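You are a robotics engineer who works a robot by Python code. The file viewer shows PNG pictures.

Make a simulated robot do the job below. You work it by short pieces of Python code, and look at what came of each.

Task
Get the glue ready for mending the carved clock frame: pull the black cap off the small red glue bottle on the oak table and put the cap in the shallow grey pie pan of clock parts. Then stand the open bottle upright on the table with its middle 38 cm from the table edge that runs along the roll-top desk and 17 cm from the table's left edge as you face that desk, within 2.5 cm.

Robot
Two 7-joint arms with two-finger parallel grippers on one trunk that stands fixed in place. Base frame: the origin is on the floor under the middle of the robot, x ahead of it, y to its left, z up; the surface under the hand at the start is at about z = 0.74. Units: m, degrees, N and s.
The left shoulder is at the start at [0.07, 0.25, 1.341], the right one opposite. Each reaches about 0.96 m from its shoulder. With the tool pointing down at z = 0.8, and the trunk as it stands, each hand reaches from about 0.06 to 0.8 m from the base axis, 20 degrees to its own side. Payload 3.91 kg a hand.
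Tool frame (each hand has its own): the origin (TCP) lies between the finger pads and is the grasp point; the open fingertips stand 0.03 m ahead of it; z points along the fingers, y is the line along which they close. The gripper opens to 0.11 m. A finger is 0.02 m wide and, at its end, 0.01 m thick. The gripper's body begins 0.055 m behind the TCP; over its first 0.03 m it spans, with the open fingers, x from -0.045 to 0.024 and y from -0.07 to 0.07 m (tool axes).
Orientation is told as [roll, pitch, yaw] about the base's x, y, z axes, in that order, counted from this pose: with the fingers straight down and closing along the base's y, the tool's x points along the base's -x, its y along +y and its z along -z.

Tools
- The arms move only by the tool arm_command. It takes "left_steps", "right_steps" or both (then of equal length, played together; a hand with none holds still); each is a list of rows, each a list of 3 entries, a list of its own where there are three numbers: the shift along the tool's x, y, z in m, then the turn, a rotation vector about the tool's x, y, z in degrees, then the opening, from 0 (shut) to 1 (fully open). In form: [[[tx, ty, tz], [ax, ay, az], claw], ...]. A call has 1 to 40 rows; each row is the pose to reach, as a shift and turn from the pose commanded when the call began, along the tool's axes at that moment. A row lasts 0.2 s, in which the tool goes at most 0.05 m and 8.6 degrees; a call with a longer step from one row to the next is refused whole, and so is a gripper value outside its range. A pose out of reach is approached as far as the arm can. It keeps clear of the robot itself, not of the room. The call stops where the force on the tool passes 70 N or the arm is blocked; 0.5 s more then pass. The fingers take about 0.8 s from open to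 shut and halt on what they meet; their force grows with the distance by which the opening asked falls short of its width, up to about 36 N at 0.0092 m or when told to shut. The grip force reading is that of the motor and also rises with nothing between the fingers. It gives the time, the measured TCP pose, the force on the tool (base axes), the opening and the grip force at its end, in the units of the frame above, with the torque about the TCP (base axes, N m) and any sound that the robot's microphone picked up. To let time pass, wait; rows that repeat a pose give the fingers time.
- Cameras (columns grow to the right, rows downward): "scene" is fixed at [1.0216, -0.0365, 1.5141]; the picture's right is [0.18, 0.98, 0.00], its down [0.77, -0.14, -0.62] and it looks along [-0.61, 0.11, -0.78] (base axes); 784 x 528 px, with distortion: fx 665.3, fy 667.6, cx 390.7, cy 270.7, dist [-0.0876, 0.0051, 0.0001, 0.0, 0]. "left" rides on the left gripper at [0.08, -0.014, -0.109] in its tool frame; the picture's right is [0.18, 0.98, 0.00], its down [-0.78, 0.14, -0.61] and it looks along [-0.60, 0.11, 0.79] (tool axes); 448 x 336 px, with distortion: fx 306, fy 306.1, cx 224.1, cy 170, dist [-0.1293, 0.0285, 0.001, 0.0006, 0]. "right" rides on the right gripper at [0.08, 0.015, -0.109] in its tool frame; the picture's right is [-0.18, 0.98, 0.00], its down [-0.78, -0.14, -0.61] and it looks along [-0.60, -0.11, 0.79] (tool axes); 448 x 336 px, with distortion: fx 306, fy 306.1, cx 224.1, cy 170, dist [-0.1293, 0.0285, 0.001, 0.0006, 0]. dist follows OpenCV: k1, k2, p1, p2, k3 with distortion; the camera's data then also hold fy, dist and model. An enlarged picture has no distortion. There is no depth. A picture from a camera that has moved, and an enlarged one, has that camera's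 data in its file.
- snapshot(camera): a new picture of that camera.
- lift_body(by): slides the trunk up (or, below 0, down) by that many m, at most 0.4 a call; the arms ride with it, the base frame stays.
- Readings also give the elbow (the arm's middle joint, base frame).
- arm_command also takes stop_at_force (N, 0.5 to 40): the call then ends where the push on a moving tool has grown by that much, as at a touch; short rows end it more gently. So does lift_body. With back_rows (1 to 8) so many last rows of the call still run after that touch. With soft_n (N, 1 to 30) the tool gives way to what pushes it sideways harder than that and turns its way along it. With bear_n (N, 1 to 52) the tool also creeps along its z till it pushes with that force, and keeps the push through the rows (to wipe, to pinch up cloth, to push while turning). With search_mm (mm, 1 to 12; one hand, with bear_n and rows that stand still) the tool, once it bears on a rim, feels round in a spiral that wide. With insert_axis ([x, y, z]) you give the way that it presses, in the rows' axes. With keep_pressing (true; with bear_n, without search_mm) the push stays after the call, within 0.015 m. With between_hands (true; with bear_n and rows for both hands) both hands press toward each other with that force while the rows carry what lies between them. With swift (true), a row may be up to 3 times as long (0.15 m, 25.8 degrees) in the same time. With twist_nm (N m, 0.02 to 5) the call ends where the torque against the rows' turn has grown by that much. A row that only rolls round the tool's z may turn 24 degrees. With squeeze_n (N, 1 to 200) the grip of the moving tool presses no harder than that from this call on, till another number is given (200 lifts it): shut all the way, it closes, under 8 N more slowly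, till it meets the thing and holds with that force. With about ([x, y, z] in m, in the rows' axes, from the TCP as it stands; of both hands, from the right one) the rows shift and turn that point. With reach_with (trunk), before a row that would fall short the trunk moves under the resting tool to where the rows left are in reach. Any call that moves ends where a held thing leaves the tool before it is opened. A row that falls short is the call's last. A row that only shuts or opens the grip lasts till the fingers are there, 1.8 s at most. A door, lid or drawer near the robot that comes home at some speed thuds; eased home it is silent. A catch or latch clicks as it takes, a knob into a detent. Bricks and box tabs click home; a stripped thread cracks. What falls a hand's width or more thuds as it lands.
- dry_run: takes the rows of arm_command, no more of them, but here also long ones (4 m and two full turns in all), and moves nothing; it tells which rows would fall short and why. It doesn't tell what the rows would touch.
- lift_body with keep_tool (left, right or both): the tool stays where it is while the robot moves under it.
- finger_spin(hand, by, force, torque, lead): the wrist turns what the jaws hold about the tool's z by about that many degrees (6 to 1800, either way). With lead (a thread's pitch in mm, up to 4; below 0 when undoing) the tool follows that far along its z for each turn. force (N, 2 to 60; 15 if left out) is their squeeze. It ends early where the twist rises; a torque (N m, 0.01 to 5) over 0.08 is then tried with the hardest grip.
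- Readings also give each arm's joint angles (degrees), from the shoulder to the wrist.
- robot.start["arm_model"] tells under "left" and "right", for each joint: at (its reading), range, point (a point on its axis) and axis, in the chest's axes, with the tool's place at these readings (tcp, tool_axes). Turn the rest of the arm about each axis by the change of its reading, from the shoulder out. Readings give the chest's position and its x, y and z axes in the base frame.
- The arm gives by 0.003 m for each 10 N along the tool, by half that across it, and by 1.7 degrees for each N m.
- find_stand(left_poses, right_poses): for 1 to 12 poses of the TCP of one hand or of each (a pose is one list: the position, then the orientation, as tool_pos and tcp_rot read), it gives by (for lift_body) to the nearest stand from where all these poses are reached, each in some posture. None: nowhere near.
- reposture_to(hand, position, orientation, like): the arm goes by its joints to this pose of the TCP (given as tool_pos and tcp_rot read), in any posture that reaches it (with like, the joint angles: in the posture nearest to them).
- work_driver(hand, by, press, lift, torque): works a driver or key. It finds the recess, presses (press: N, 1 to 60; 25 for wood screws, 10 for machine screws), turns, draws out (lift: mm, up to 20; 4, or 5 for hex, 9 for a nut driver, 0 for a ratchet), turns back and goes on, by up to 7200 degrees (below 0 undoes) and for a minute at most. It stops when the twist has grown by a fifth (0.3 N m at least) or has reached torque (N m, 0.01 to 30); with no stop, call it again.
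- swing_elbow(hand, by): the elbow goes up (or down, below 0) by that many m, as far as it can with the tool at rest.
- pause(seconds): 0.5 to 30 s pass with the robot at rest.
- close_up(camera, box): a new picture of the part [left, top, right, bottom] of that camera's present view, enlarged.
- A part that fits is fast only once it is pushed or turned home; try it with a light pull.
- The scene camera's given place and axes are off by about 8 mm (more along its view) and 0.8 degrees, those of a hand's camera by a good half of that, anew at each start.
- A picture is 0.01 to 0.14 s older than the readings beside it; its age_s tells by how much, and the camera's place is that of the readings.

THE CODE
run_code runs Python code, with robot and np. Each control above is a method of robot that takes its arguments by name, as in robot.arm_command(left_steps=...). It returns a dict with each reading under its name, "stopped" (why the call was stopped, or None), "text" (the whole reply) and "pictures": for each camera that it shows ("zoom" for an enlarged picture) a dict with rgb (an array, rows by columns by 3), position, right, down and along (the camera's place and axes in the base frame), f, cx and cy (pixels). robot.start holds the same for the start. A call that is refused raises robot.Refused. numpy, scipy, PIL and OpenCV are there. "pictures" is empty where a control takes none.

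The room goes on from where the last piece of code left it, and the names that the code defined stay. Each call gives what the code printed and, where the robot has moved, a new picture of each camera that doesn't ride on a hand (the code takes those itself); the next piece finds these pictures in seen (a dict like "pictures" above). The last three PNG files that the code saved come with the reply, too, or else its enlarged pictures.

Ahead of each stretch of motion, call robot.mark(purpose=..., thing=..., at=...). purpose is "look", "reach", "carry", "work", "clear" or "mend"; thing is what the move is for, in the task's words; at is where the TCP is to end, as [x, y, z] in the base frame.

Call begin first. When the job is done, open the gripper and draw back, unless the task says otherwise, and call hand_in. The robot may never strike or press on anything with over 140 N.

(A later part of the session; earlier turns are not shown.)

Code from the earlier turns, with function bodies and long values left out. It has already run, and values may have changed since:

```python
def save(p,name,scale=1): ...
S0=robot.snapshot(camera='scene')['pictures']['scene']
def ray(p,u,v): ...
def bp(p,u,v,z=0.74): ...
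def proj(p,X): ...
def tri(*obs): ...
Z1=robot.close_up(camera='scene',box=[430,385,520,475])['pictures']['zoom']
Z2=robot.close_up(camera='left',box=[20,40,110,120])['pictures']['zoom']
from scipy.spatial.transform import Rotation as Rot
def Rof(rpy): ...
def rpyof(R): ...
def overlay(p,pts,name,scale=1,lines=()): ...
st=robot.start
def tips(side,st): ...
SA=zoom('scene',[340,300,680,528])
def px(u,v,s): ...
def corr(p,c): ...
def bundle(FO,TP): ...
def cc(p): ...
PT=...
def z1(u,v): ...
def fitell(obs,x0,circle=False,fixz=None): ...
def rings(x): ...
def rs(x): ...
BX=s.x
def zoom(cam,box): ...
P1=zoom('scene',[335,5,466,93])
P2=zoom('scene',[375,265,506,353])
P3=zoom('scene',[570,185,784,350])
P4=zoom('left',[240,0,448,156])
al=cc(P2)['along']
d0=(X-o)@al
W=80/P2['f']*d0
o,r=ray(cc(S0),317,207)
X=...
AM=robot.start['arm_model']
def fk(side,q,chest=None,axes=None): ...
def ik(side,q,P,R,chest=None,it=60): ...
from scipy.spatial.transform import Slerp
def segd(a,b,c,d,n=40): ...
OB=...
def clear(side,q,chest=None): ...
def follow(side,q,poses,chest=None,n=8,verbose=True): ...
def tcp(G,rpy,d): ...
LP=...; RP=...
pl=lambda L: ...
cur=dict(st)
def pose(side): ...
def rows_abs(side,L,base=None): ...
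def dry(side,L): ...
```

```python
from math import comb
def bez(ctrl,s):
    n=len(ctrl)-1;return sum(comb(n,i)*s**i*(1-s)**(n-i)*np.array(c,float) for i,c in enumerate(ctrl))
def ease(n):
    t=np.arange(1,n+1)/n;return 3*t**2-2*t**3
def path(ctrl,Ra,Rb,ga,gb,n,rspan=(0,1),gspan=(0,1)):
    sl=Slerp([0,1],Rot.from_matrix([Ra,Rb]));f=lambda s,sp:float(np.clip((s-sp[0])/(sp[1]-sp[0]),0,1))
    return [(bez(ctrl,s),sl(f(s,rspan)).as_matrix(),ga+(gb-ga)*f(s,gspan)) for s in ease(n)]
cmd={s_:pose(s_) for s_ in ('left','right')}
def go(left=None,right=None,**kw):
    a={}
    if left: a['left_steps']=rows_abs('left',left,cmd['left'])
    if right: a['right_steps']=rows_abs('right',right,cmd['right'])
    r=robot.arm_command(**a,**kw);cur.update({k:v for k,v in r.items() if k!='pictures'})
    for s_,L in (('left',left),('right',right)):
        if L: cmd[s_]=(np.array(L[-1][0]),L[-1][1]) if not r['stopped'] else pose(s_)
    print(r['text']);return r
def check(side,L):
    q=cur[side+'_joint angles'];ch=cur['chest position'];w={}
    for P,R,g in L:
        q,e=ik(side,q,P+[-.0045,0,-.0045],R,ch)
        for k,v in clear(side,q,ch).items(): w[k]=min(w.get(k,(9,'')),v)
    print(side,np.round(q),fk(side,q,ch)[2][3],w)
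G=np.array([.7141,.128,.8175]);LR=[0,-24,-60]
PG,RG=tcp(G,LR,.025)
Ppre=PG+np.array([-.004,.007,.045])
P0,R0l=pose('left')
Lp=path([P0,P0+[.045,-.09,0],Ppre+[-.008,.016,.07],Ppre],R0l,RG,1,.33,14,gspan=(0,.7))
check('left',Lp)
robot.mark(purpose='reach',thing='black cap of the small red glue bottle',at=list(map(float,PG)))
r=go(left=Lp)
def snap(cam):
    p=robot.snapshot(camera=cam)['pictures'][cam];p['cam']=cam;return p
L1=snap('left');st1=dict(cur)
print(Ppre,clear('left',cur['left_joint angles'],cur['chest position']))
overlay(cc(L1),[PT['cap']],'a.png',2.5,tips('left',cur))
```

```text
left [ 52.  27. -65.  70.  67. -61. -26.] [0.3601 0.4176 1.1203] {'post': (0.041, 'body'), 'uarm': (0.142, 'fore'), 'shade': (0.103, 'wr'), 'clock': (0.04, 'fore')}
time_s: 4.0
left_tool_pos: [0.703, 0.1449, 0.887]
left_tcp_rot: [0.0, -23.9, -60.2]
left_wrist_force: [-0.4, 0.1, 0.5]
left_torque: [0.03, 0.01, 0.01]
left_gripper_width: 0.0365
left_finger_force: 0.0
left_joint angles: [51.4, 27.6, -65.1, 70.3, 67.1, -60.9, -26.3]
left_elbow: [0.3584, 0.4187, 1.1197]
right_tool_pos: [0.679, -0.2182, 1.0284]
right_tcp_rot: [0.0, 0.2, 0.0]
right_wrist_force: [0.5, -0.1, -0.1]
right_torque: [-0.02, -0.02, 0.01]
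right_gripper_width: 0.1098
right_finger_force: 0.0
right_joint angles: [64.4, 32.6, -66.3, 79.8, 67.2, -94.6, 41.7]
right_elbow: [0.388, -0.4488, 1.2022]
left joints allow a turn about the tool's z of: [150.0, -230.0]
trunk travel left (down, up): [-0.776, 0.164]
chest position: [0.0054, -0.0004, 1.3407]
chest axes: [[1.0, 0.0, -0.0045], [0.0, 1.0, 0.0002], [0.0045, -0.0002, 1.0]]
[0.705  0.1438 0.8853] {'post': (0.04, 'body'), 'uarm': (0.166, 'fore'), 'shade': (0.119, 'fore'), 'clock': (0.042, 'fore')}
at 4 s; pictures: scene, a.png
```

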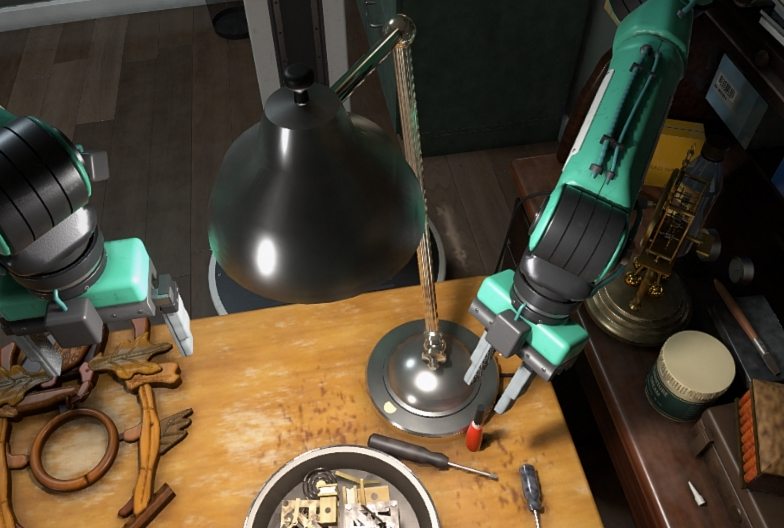

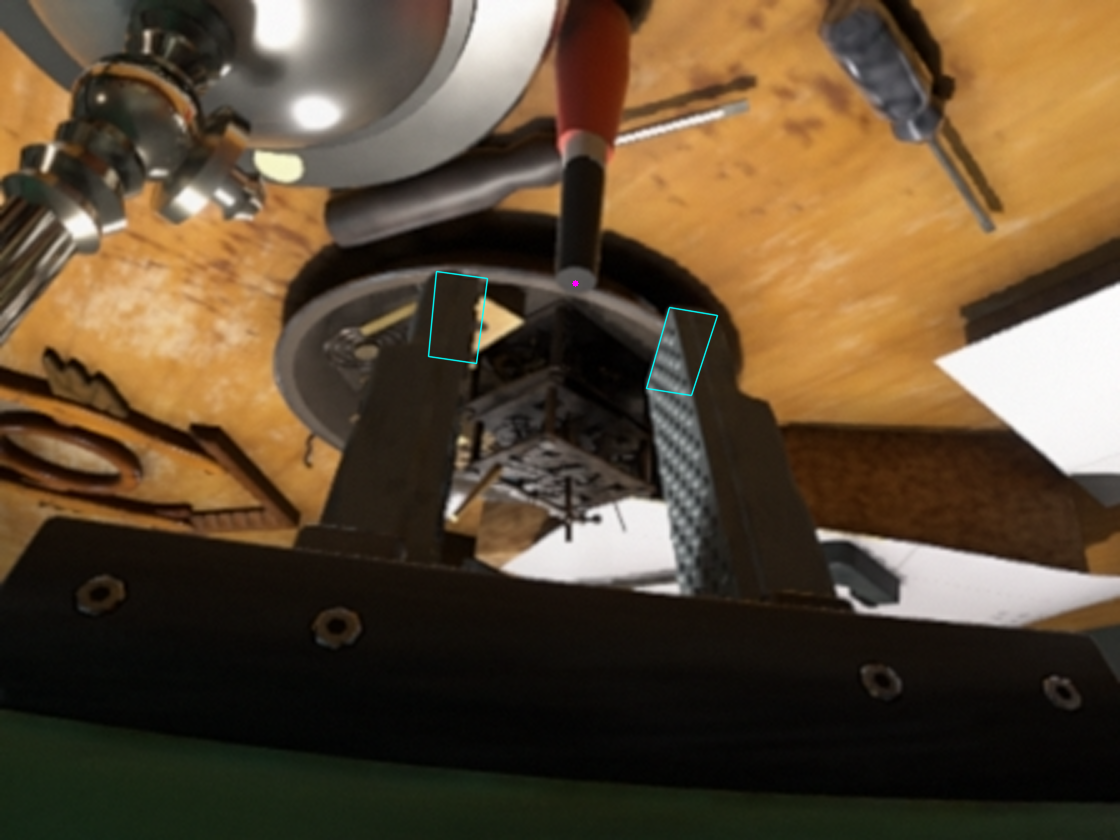

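```python
print('cap',tri((cc(Z1),424,131),(cc(Z2),117,236),(cc(L1),*px(576,280,2.5))))
print('wing',tri((cc(SA),*px(315,229,1.5)),(cc(L1),*px(250,205,2.5))),'ball',tri((cc(P2),357,1015-527),(cc(L1),*px(135,115,2.5))))
print('postfoot',tri((cc(P2),343,905-527),(cc(L1),*px(50,220,2.5))))
cmd['left']=pose('left')
P0,R0l=cmd['left']
r=go(left=path([P0,PG],R0l,RG,.33,.22,7))
L2=snap('left');print(PG,clear('left',cur['left_joint angles'],cur['chest position']))
overlay(cc(L2),[PT['cap'],G],'a.png',2.5,tips('left',cur))
Zs=zoom('scene',[400,360,560,468]);overlay(cc(Zs),[PT['cap'],G],'b.png',1.3,tips('left',cur))
P,R=pose('left');print('G in tool',R.T@(G-P))
```

```text
cap (array([0.714 , 0.128 , 0.8389]), [0.00028621991767446256, 0.00035239210779652397, 0.0003712836459628343])
wing (array([0.6486, 0.0878, 0.8284]), [0.00017091827954499554, 0.0001709182795450422]) ball (array([0.6195, 0.0969, 0.8275]), [0.0004616453688889916, 0.0004616453688891252])
postfoot (array([0.614 , 0.0942, 0.8587]), [0.0005340260477595596, 0.0005340260477593339])
time_s: 6.0
left_tool_pos: [0.7105, 0.1357, 0.8376]
left_tcp_rot: [-0.1, -23.9, -59.7]
left_wrist_force: [-0.1, -0.1, 0.6]
left_torque: [0.0, -0.03, -0.03]
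left_gripper_width: 0.0237
left_finger_force: 0.0
left_joint angles: [49.4, 23.2, -65.2, 61.7, 66.7, -56.5, -30.5]
left_elbow: [0.3595, 0.3911, 1.1023]
right_tool_pos: [0.679, -0.2182, 1.0284]
right_tcp_rot: [0.0, 0.2, 0.0]
right_wrist_force: [0.3, 0.8, -0.3]
right_torque: [0.04, -0.01, -0.02]
right_gripper_width: 0.1098
right_finger_force: 0.0
right_joint angles: [64.4, 32.7, -66.3, 79.8, 67.2, -94.6, 41.7]
right_elbow: [0.388, -0.4488, 1.2022]
left joints allow a turn about the tool's z of: [140.0, -240.0]
trunk travel left (down, up): [-0.776, 0.164]
chest position: [0.0055, -0.0004, 1.3407]
chest axes: [[1.0, 0.0, -0.0045], [0.0, 1.0, 0.0002], [0.0045, -0.0002, 1.0]]
[0.709  0.1368 0.8403] {'post': (0.027, 'body'), 'uarm': (0.18, 'fore'), 'shade': (0.136, 'fore'), 'clock': (0.029, 'fore')}
G in tool [ 0.0004 -0.0007  0.0218]
at 6 s; pictures: scene, a.png, b.png
```

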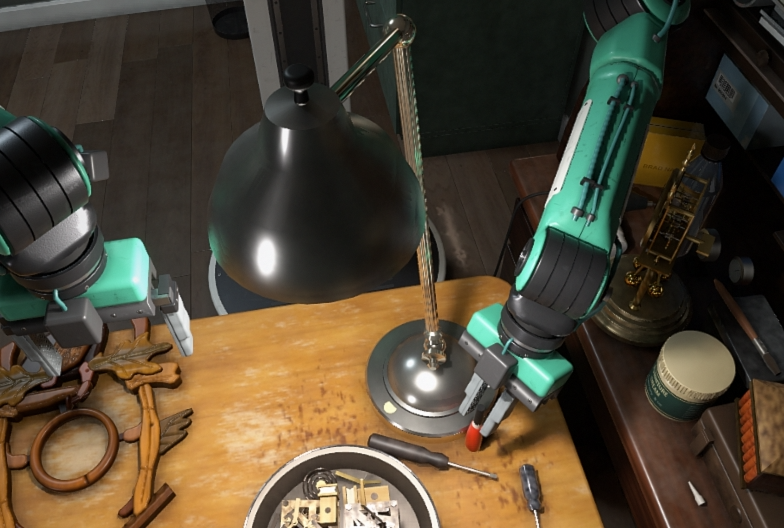

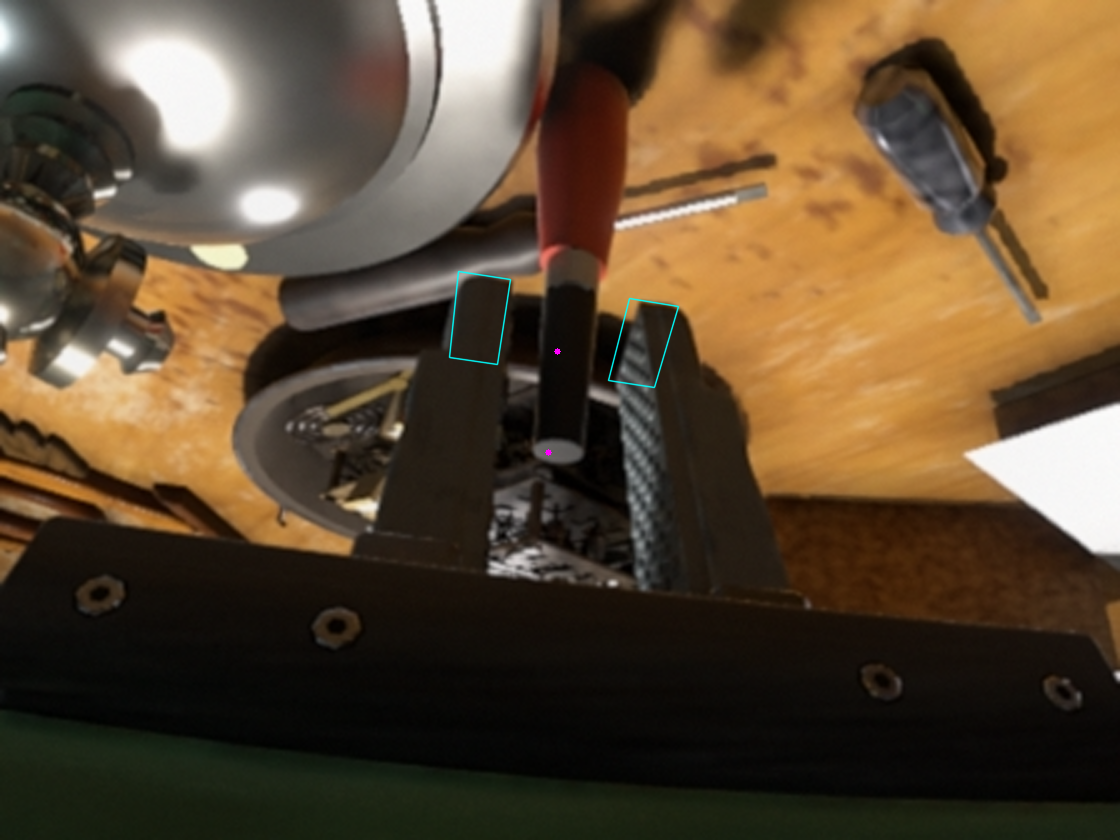

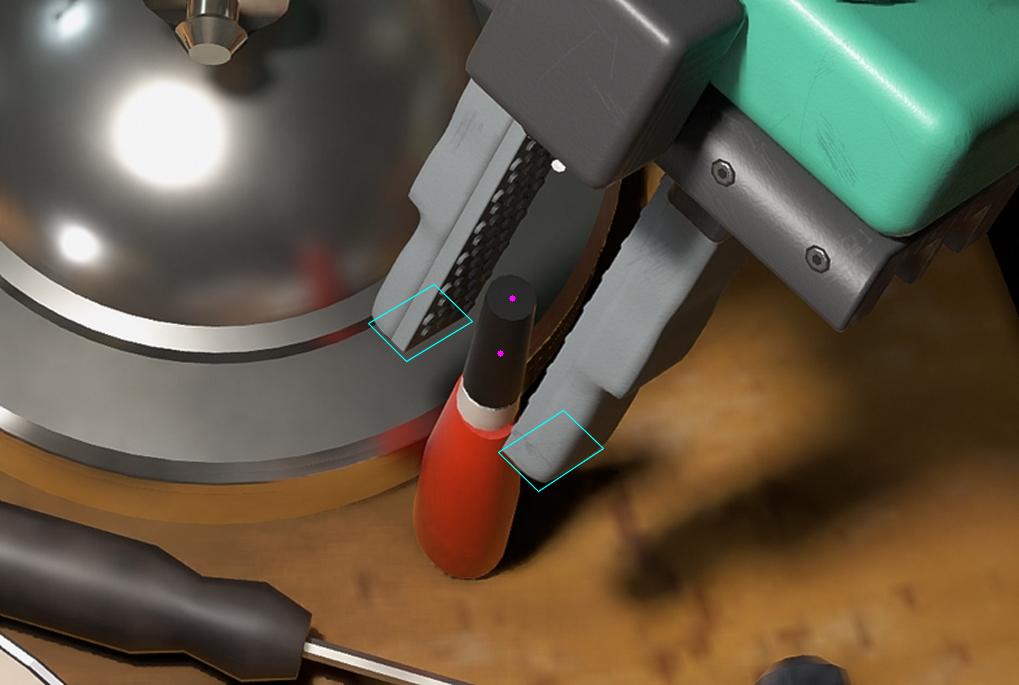

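```python
cmd['left']=(np.array([.711,.1357,.8386]),Rof([0,-24,-59.8]))
P,R=cmd['left']
r=go(left=[(P,R,0)],squeeze_n=25)
L3=snap('left');overlay(cc(L3),[],'a.png',2)
Zs=zoom('scene',[400,360,560,468]);overlay(cc(Zs),[],'b.png',1,rings(BX))
# plan of the next stretch
GH=np.array([.735,.10,.89]);PH,RH=tcp(GH,[0,-24,-70],.0225)
GB=GH-[0,0,.8175-.767];RR=[0,55,-104];PB,RB_=tcp(GB,RR,.016);PBpre=PB-RB_[:,2]*.06
P0r,R0r=cmd['right']
n=28
Rp=path([P0r,P0r+[0,0,-.09],np.array([.68,-.17,.925]),PBpre-RB_[:,2]*.06,PBpre],R0r,RB_,1,.45,n,rspan=(0,.92),gspan=(0,.7))
check('right',Rp)
Lp=path([P,P+[.002,0,.045],PH-[.005,-.005,.005],PH],R,RH,0,0,14);Lp+=[Lp[-1]]*(n-14)
check('left',Lp)
print(robot.dry_run(left_steps=rows_abs('left',Lp+[Lp[-1]],cmd['left']),right_steps=rows_abs('right',Rp+[(PB,RB_,.45)],cmd['right']))['text'])
```

```text
time_s: 7.4
left_tool_pos: [0.7113, 0.1355, 0.8383]
left_tcp_rot: [-0.1, -23.9, -59.8]
left_wrist_force: [-0.1, 0.1, 0.2]
left_mean force: [0.0, -0.17, -0.03]
left_torque: [0.01, 0.03, 0.03]
left_gripper_width: 0.0112
left_finger_force: 21.4
left_joint angles: [49.4, 23.1, -65.2, 61.4, 66.8, -56.5, -30.8]
left_elbow: [0.3604, 0.3911, 1.103]
right_tool_pos: [0.679, -0.2183, 1.0284]
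right_tcp_rot: [0.0, 0.2, 0.0]
right_wrist_force: [0.2, -0.3, -0.4]
right_mean force: [0.01, 0.18, 0.08]
right_torque: [0.0, 0.0, 0.01]
right_gripper_width: 0.1098
right_finger_force: 0.1
right_joint angles: [64.4, 32.6, -66.3, 79.8, 67.2, -94.6, 41.7]
right_elbow: [0.388, -0.4488, 1.2022]
left joints allow a turn about the tool's z of: [140.0, -240.0]
trunk travel left (down, up): [-0.776, 0.164]
chest position: [0.0055, -0.0005, 1.3407]
chest axes: [[1.0, 0.0, -0.0046], [0.0, 1.0, 0.0003], [0.0046, -0.0003, 1.0]]
right [ 43.   6. -44.  50.  82. -52. 111.] [ 0.3517 -0.2758  1.0578] {'post': (0.076, 'body'), 'uarm': (0.134, 'fore'), 'shade': (0.011, 'cam'), 'clock': (0.326, 'body')}
left [ 56.  21. -65.  61.  72. -65. -40.] [0.3892 0.3754 1.1353] {'post': (0.028, 'body'), 'uarm': (0.149, 'fore'), 'shade': (0.086, 'fore'), 'clock': (0.029, 'fore')}
every row is in reach
at 7 s; pictures: scene, a.png, b.png
```

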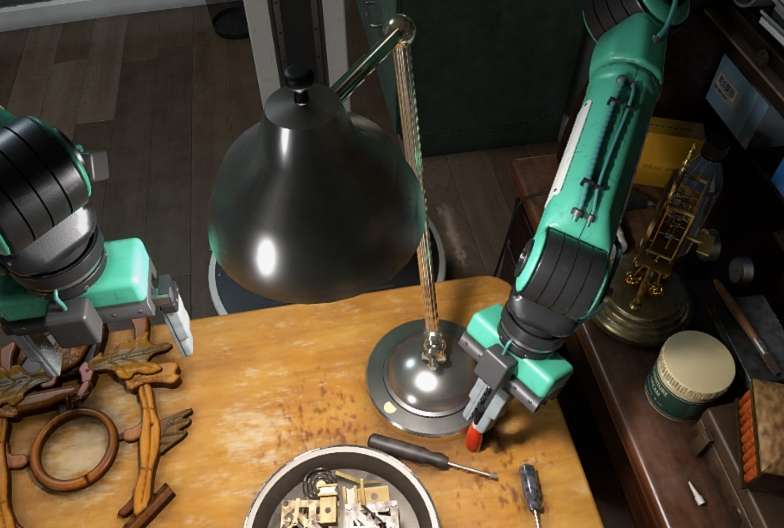

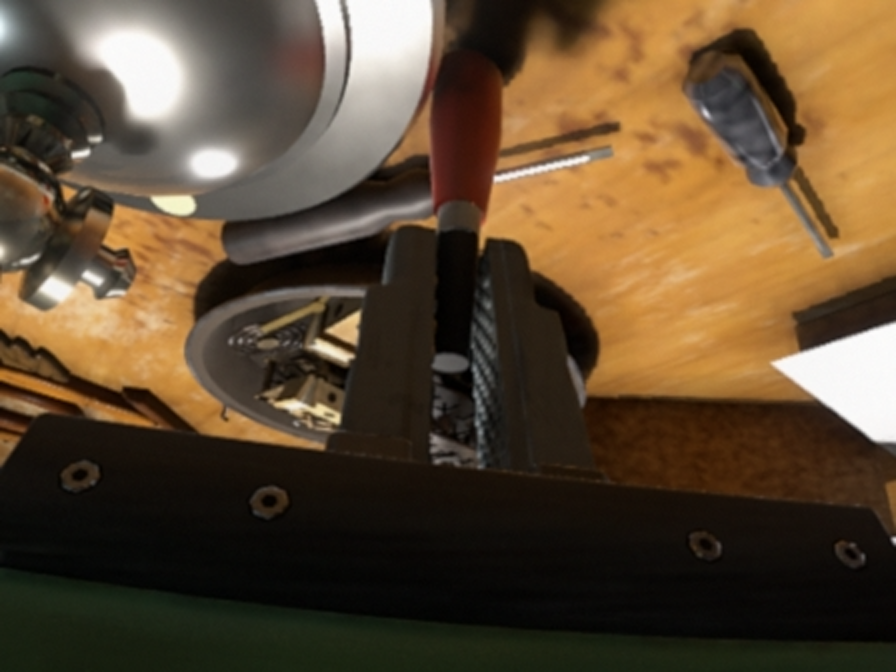

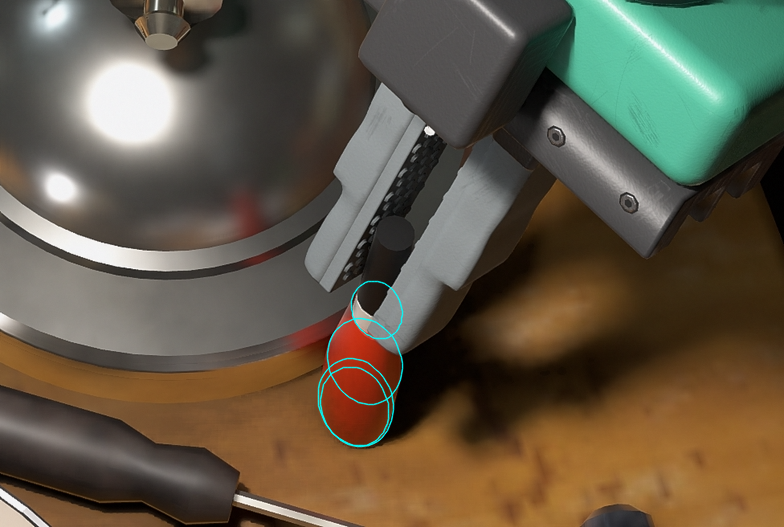

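```python
Pm,Rm=pose('left');Gt=Rm.T@(G-Pm);axt=Rm.T@np.array([0,0,1.]);print(Gt,axt)
n=26
Rp=path([P0r,P0r+[-.01,-.01,-.13],np.array([.67,-.22,.88]),np.array([.70,-.04,.895]),PBpre],R0r,RB_,1,.45,n,rspan=(0,.88),gspan=(0,.6))
check('right',Rp)
Lp=path([P,P+[.002,0,.045],PH-[.005,-.005,.005],PH],R,RH,0,0,16);Lp+=[Lp[-1]]*(n-16)
print(max(np.degrees(Rot.from_matrix(a[1].T@b[1]).magnitude()) for a,b in zip(Rp,Rp[1:])),max(np.linalg.norm(a[0]-b[0]) for a,b in zip(Rp,Rp[1:])))
def gpts(P,R,g):
    w=g*.055;o=[]
    for s in (-1,1):
        for z in np.linspace(-.055,.03,10):
            for x in (-.01,.01):
                for y in (w,w+(.01 if z>.005 else .018)): o.append([x,s*y,z])
    for y in np.linspace(-.07,.07,15):
        for x in (-.024,.024):
            for z in (-.055,-.08,-.105): o.append([x,y,z])
    for y in (-.02,0,.02):
        for z in (-.055,-.095): o.append([-.047,y,z])
    return P+np.array(o)@R.T
print('pin',min(np.linalg.norm(gpts(*x)-PT['pin'],axis=1).min() for x in Rp+[(PB,RB_,.45)]),'lowest',min(gpts(*x)[:,2].min() for x in Rp))
```

```text
[ 0.0012 -0.0013  0.0222] [-0.4051 -0.0016 -0.9143]
right [ 43.   6. -45.  50.  83. -51. 111.] [ 0.353  -0.2778  1.0593] {'post': (0.076, 'body'), 'uarm': (0.135, 'fore'), 'shade': (0.033, 'cam'), 'clock': (0.326, 'body')}
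7.443762183610874 0.02338895096812192
pin 0.03564885101135544 lowest 0.8559788099434288
at 7 s; pictures: none, as the robot has not moved
```

```python
robot.mark(purpose='carry',thing='small red glue bottle, lifted by its cap to the right hand',at=list(map(float,PH)))
r=go(left=Lp,right=Rp)
R1=snap('right');L4=snap('left')
Pm,Rm=pose('left');Gw=Pm+Rm@Gt;ax=Rm@axt
axis=[Gw+ax*(z-.8175) for z in (.74,.767,.797,.8047,.839)]
print(axis,PBpre)
overlay(cc(R1),axis,'a.png',2.5,tips('right',cur));overlay(cc(L4),axis,'b.png',2.5)
Zs=zoom('scene',[380,330,560,452]);overlay(cc(Zs),axis,'c.png',1.3,tips('right',cur))
```

```text
time_s: 13.1
left_tool_pos: [0.7292, 0.1094, 0.9125]
left_tcp_rot: [-0.2, -24.0, -69.6]
left_wrist_force: [0.1, -0.1, -0.2]
left_torque: [-0.05, 0.02, 0.02]
left_gripper_width: 0.0112
left_finger_force: 21.4
left_joint angles: [56.1, 21.5, -65.2, 62.2, 72.1, -64.8, -38.4]
left_elbow: [0.388, 0.3797, 1.1383]
right_tool_pos: [0.7195, 0.0407, 0.8823]
right_tcp_rot: [0.1, 54.8, -103.7]
right_wrist_force: [0.5, -0.4, -1.2]
right_torque: [-0.01, -0.01, -0.02]
right_gripper_width: 0.0497
right_finger_force: 0.0
right_joint angles: [43.0, 5.8, -44.5, 50.7, 82.4, -51.6, 111.0]
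right_elbow: [0.3498, -0.2769, 1.0588]
left joints allow a turn about the tool's z of: [130.0, -220.0]
right joints allow a turn about the tool's z of: [60.0, -280.0]
trunk travel left (down, up): [-0.776, 0.164]
chest position: [0.0056, 0.0009, 1.3405]
chest axes: [[1.0, 0.0, -0.0046], [0.0, 1.0, -0.0004], [0.0046, 0.0004, 1.0]]
[array([0.7306, 0.1013, 0.8142]), array([0.7306, 0.1014, 0.8412]), array([0.7306, 0.1014, 0.8712]), array([0.7306, 0.1015, 0.8789]), array([0.7307, 0.1015, 0.9132])] [0.7199 0.0396 0.8831]
at 13 s; pictures: scene, a.png, b.png, c.png
```

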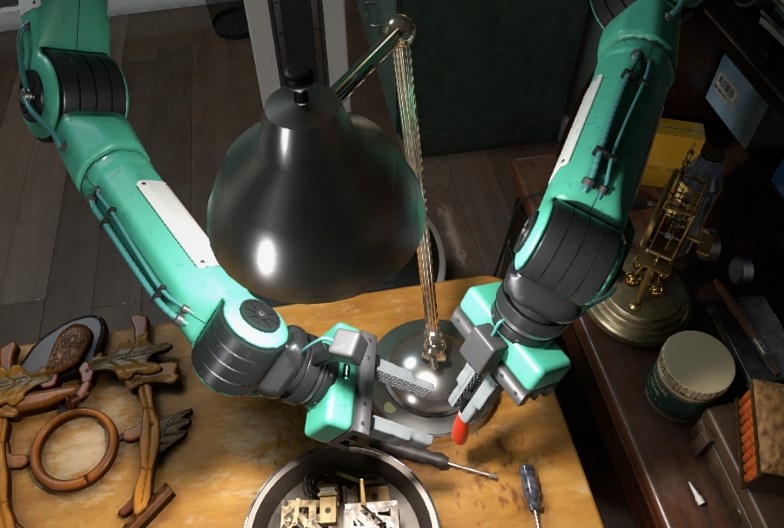

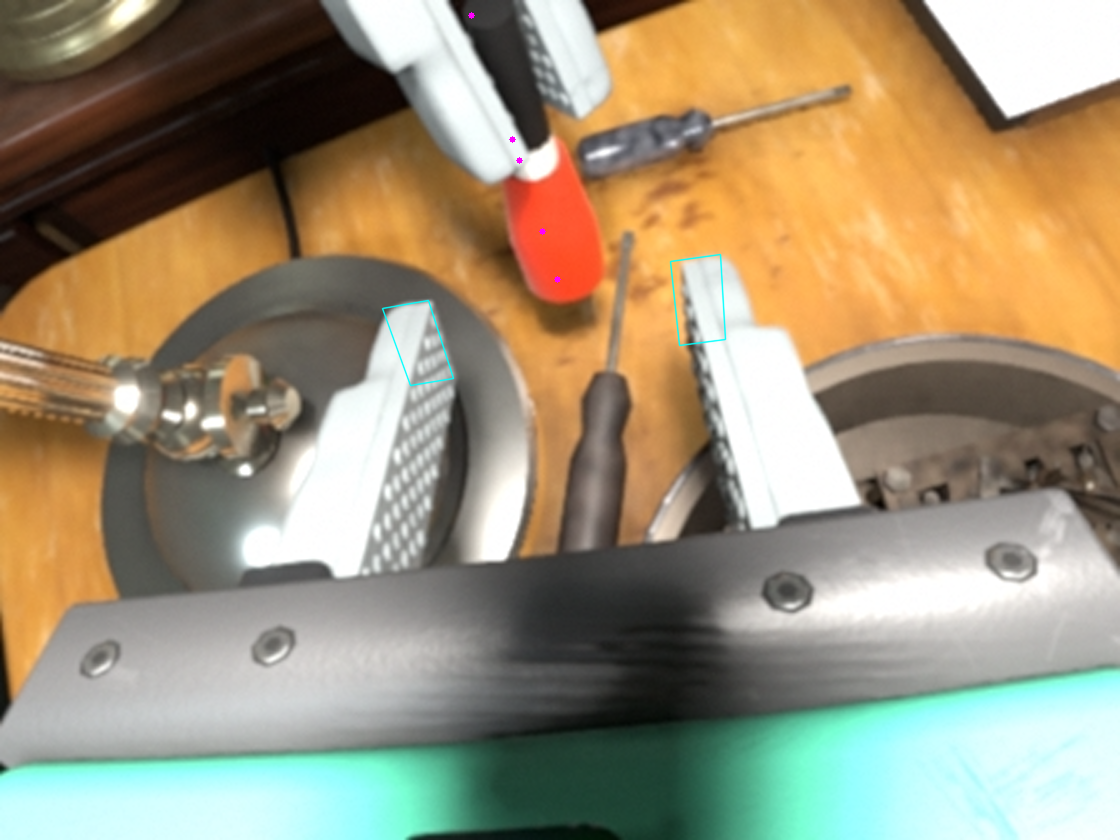

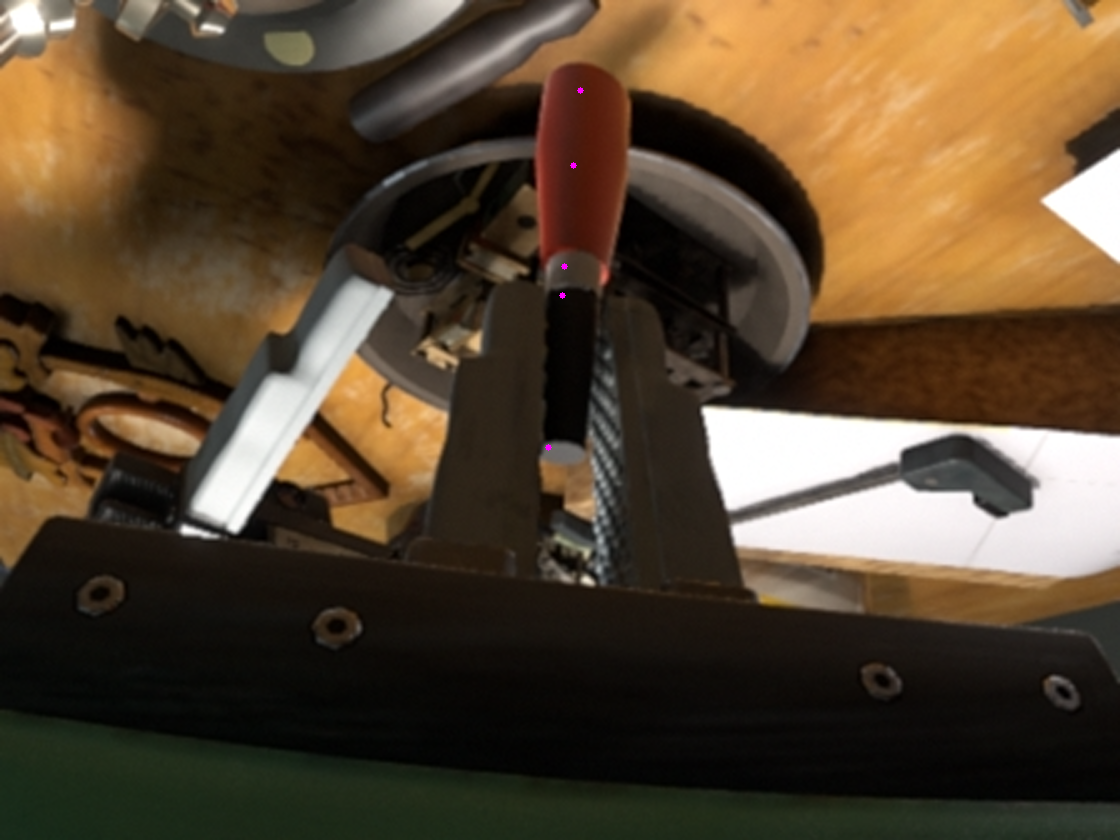

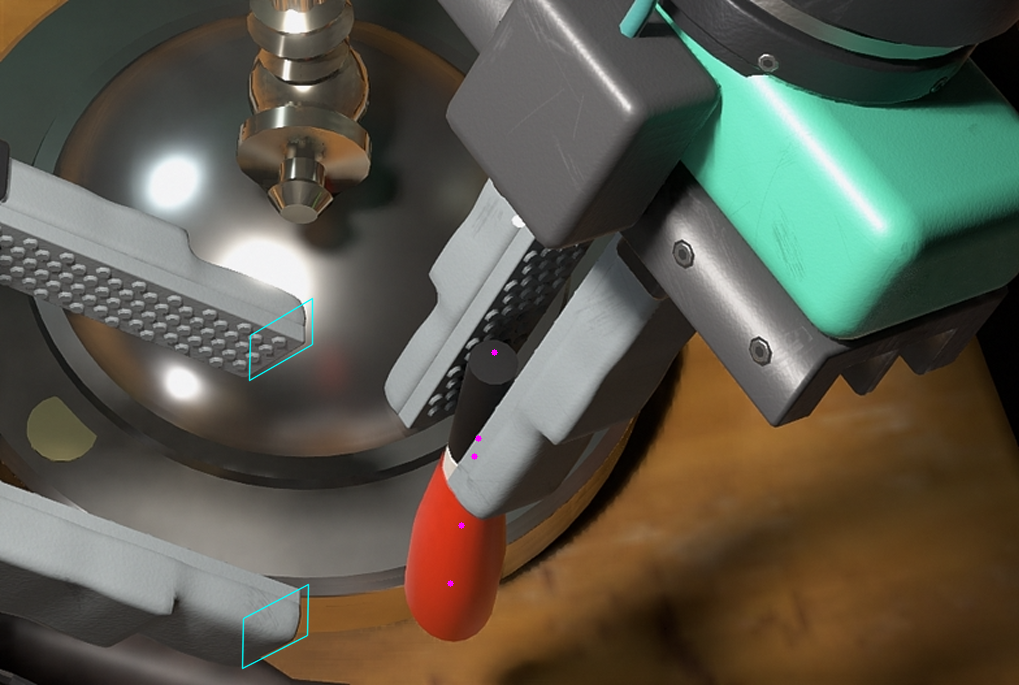

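```python
top,e1=tri((cc(Zs),*px(493,361,1.3)),(cc(L4),*px(563,453,2.5)),(cc(R1),*px(491,10,2.5)))
bot,e2=tri((cc(Zs),*px(453,592,1.3)),(cc(L4),*px(584,92,2.5)),(cc(R1),*px(566,276,2.5)))
print(top,e1,bot,e2)
GB=np.array([.7326,.1017,.8405]);PB,RB_=tcp(GB,RR,.016)
robot.mark(purpose='reach',thing='body of the small red glue bottle',at=list(map(float,PB)))
r=go(right=path([cmd['right'][0],PB],RB_,RB_,.45,.34,8))
R2=snap('right');L5=snap('left')
overlay(cc(R2),[GB],'a.png',2.5,tips('right',cur));overlay(cc(L5),[GB],'b.png',2.5,tips('right',cur))
Zs=zoom('scene',[390,350,530,452]);overlay(cc(Zs),[GB],'c.png',1.3,tips('right',cur))
Pm,Rm=pose('right');print(Rm.T@(GB-Pm))
```

```text
[0.7336 0.1009 0.9136] [0.0009707459496559324, 0.0005345793529343386, 0.0005827161605309951] [0.7325 0.1013 0.8139] [0.0001968595123592257, 0.0007263180344058032, 0.0007041010715464591]
time_s: 15.8
left_tool_pos: [0.7293, 0.1094, 0.9122]
left_tcp_rot: [-0.2, -24.0, -69.6]
left_wrist_force: [0.5, 0.3, -0.5]
left_torque: [0.01, -0.01, -0.01]
left_gripper_width: 0.0112
left_finger_force: 21.5
left_joint angles: [56.1, 21.5, -65.2, 62.1, 72.1, -64.8, -38.4]
left_elbow: [0.388, 0.3797, 1.1383]
right_tool_pos: [0.7278, 0.0881, 0.8519]
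right_tcp_rot: [-0.2, 54.7, -104.3]
right_wrist_force: [0.0, 0.1, 0.6]
right_torque: [0.0, 0.01, 0.02]
right_gripper_width: 0.0396
right_finger_force: 0.0
right_joint angles: [45.8, -3.2, -42.8, 35.2, 83.8, -48.4, 102.4]
right_elbow: [0.3653, -0.216, 1.0751]
right joints allow a turn about the tool's z of: [70.0, -270.0]
trunk travel left (down, up): [-0.776, 0.164]
chest position: [0.0056, 0.0011, 1.3404]
chest axes: [[1.0, 0.0, -0.0047], [0.0, 1.0, -0.0006], [0.0047, 0.0006, 1.0]]
[-0.001   0.0014  0.0183]
at 16 s; pictures: scene, a.png, b.png, c.png
```

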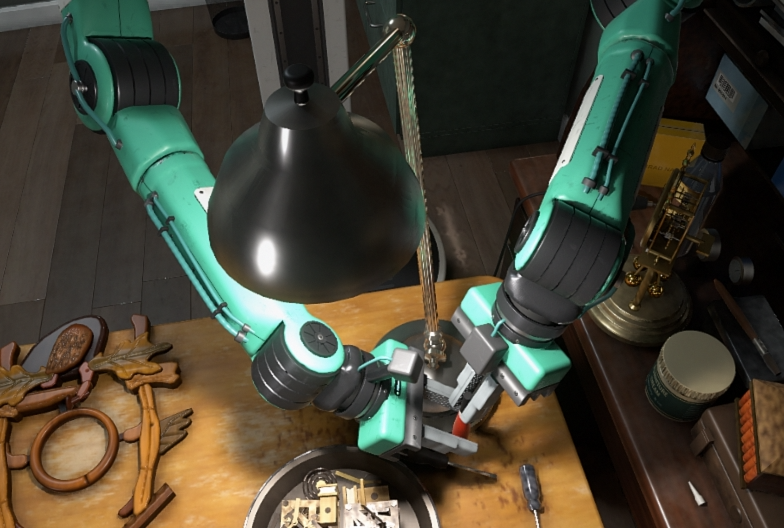

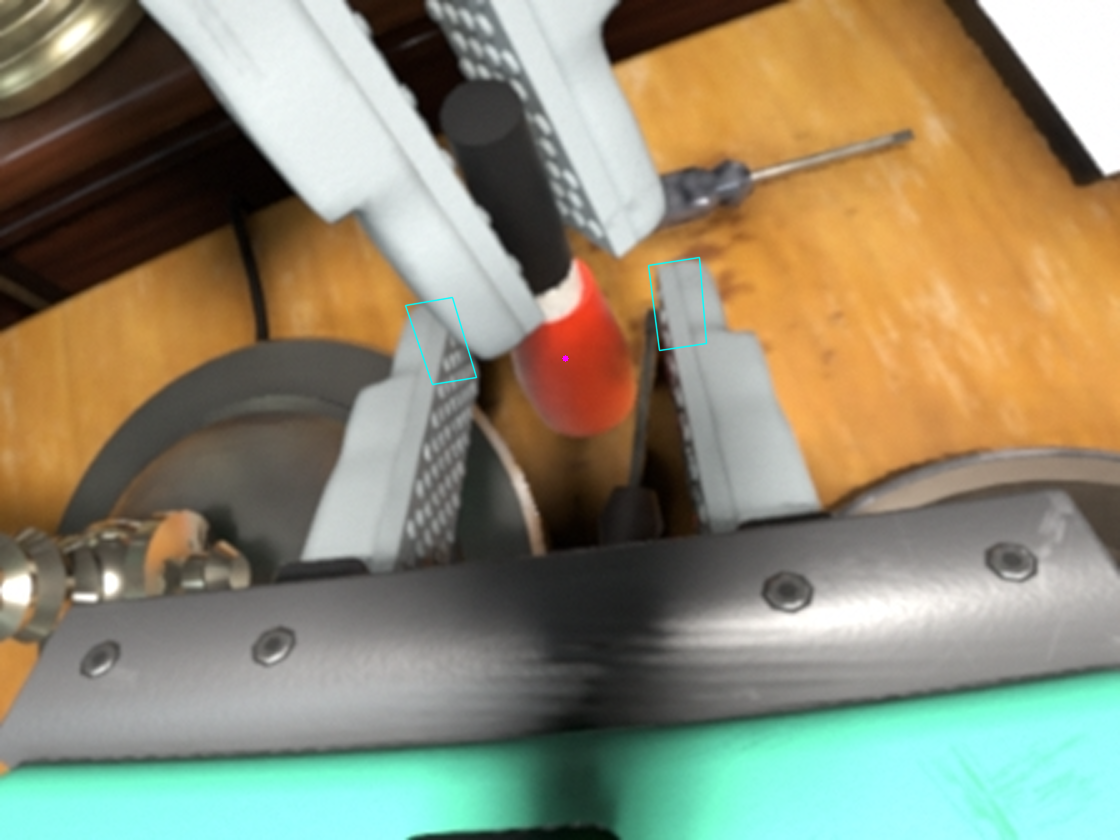

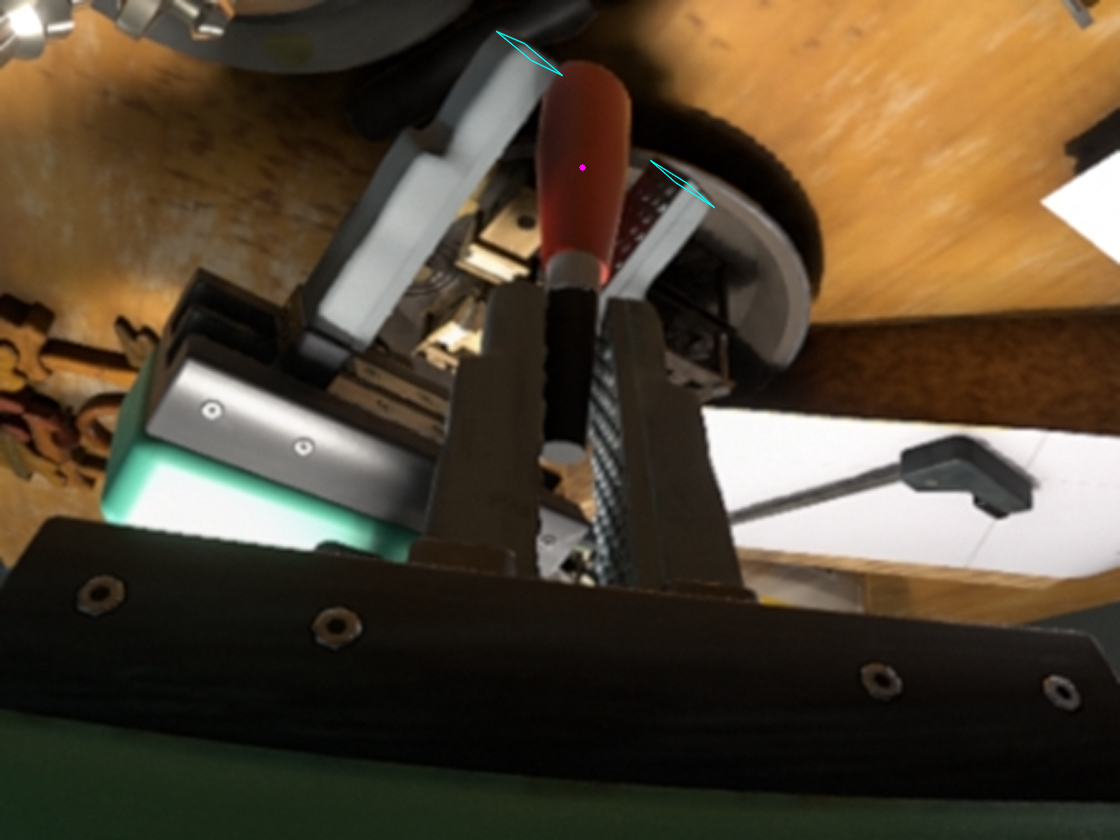

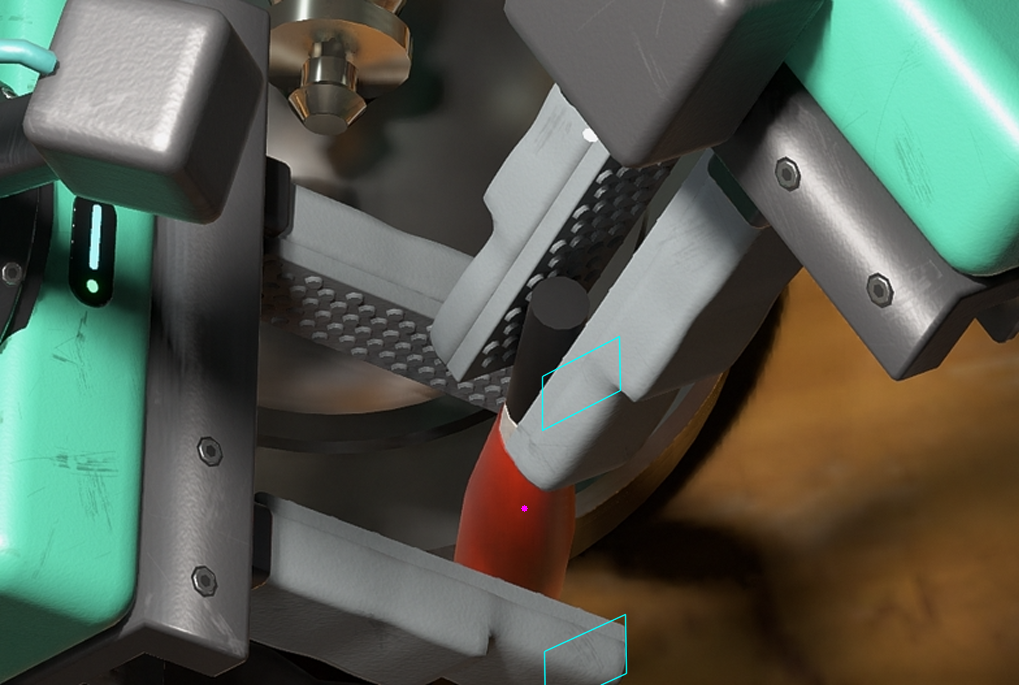

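```python
P,R=cmd['right'];P=P+R@np.array([-.0005,.001,.0015])
r=go(right=[(P,R,.3),(P,R,0),(P,R,0),(P,R,0)],squeeze_n=18)
R3=snap('right');L6=snap('left')
overlay(cc(R3),[],'a.png',2);overlay(cc(L6),[],'b.png',2)
```

```text
time_s: 17.4
left_tool_pos: [0.7291, 0.1097, 0.9122]
left_tcp_rot: [-0.3, -24.0, -69.6]
left_wrist_force: [-1.6, 0.3, 0.1]
left_mean force: [-0.89, 0.09, 0.04]
left_torque: [0.01, 0.06, -0.01]
left_gripper_width: 0.0112
left_finger_force: 22.3
left_joint angles: [56.2, 21.5, -65.2, 62.1, 72.1, -64.9, -38.4]
left_elbow: [0.3916, 0.379, 1.1391]
right_tool_pos: [0.7291, 0.089, 0.8487]
right_tcp_rot: [0.1, 54.9, -104.0]
right_wrist_force: [1.1, -0.8, 0.1]
right_mean force: [1.1, 0.05, -0.39]
right_torque: [0.0, -0.01, -0.04]
right_gripper_width: 0.0219
right_finger_force: 16.8
right_joint angles: [45.9, -3.6, -42.4, 34.3, 84.1, -48.3, 101.2]
right_elbow: [0.3665, -0.2119, 1.0722]
right joints allow a turn about the tool's z of: [70.0, -270.0]
trunk travel left (down, up): [-0.776, 0.164]
chest position: [0.0057, 0.0013, 1.3405]
chest axes: [[1.0, 0.0, -0.0047], [0.0, 1.0, -0.0007], [0.0047, 0.0007, 1.0]]
at 17 s; pictures: scene, a.png, b.png
```

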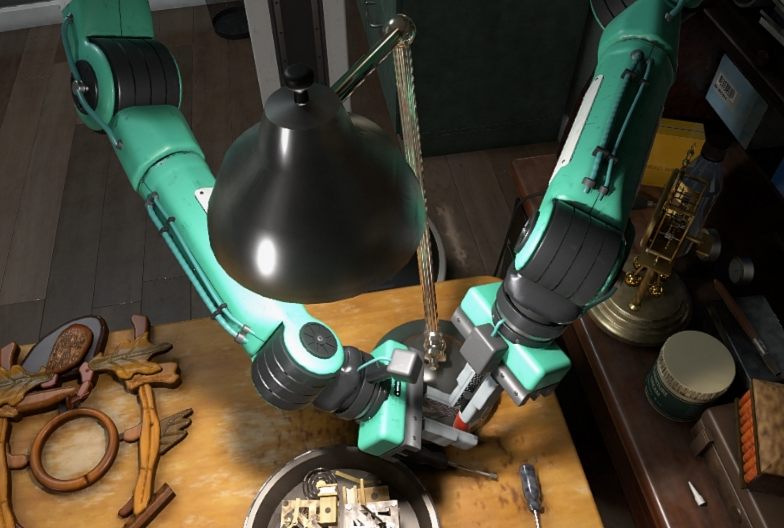

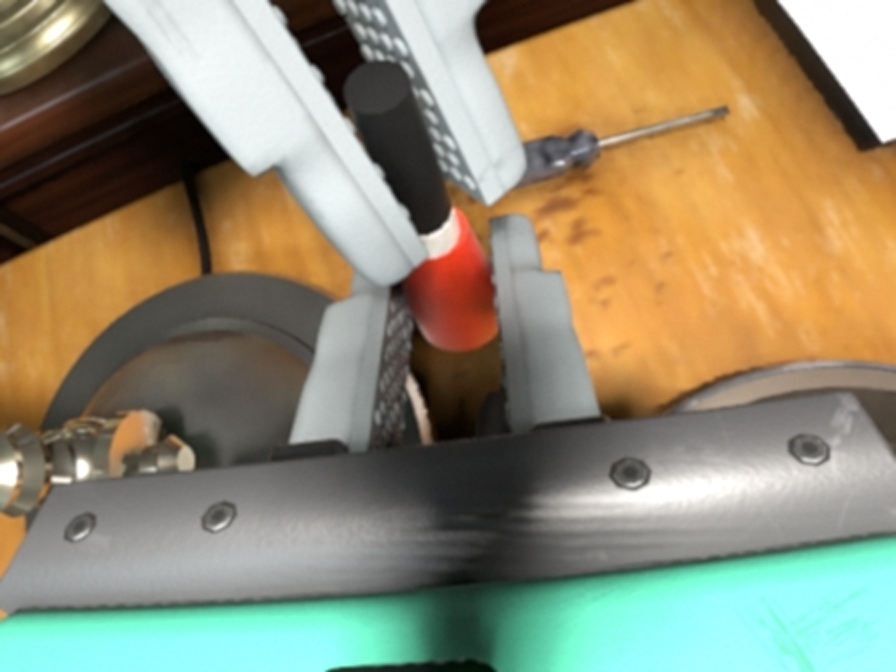

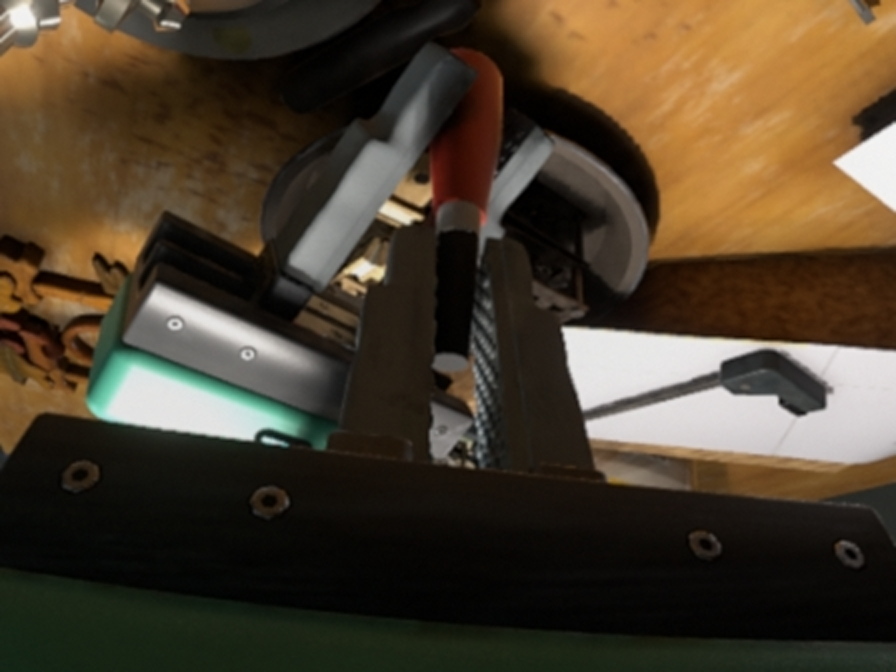

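```python
Pm,Rm=pose('right');Bt=Rm.T@(np.array([.7324,.1016,.8139])-Pm);Bax=Rm.T@np.array([0,0,1.]);print(Bt,Bax)
P,R=cmd['left']
robot.mark(purpose='work',thing='pull the black cap off the glue bottle',at=list(map(float,P+[0,0,.048])))
r=go(left=[(P+[0,0,d],R,0) for d in (.002,.004,.007,.01,.013,.017,.021,.026,.031,.036,.041,.045,.048)],stop_at_force=25)
R4=snap('right');L7=snap('left')
overlay(cc(R4),[],'a.png',2);overlay(cc(L7),[],'b.png',2)
Zs=zoom('scene',[390,330,550,452]);overlay(cc(Zs),[],'c.png',1.3)
```

```text
[-0.021   0.0001  0.0307] [ 0.8181  0.001  -0.575 ]
time_s: 21.1
left_tool_pos: [0.7282, 0.1085, 0.9599]
left_tcp_rot: [-0.2, -24.0, -69.7]
left_wrist_force: [0.3, -0.4, -0.1]
left_torque: [0.01, 0.0, 0.04]
left_gripper_width: 0.0112
left_finger_force: 22.2
left_joint angles: [58.4, 23.3, -64.1, 67.4, 72.2, -69.0, -34.8]
left_elbow: [0.3937, 0.3902, 1.1529]
right_tool_pos: [0.7293, 0.0891, 0.8486]
right_tcp_rot: [0.0, 54.9, -104.0]
right_wrist_force: [-1.1, 0.1, 0.3]
right_torque: [-0.02, 0.02, 0.02]
right_gripper_width: 0.0219
right_finger_force: 16.6
right_joint angles: [46.0, -3.7, -42.3, 34.1, 84.2, -48.4, 101.1]
right_elbow: [0.3651, -0.2107, 1.0731]
left joints allow a turn about the tool's z of: [130.0, -240.0]
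trunk travel left (down, up): [-0.776, 0.164]
chest position: [0.0057, 0.0013, 1.3405]
chest axes: [[1.0, 0.0, -0.0047], [0.0, 1.0, -0.0007], [0.0047, 0.0007, 1.0]]
heard: pop
at 21 s; pictures: scene, a.png, b.png, c.png
```

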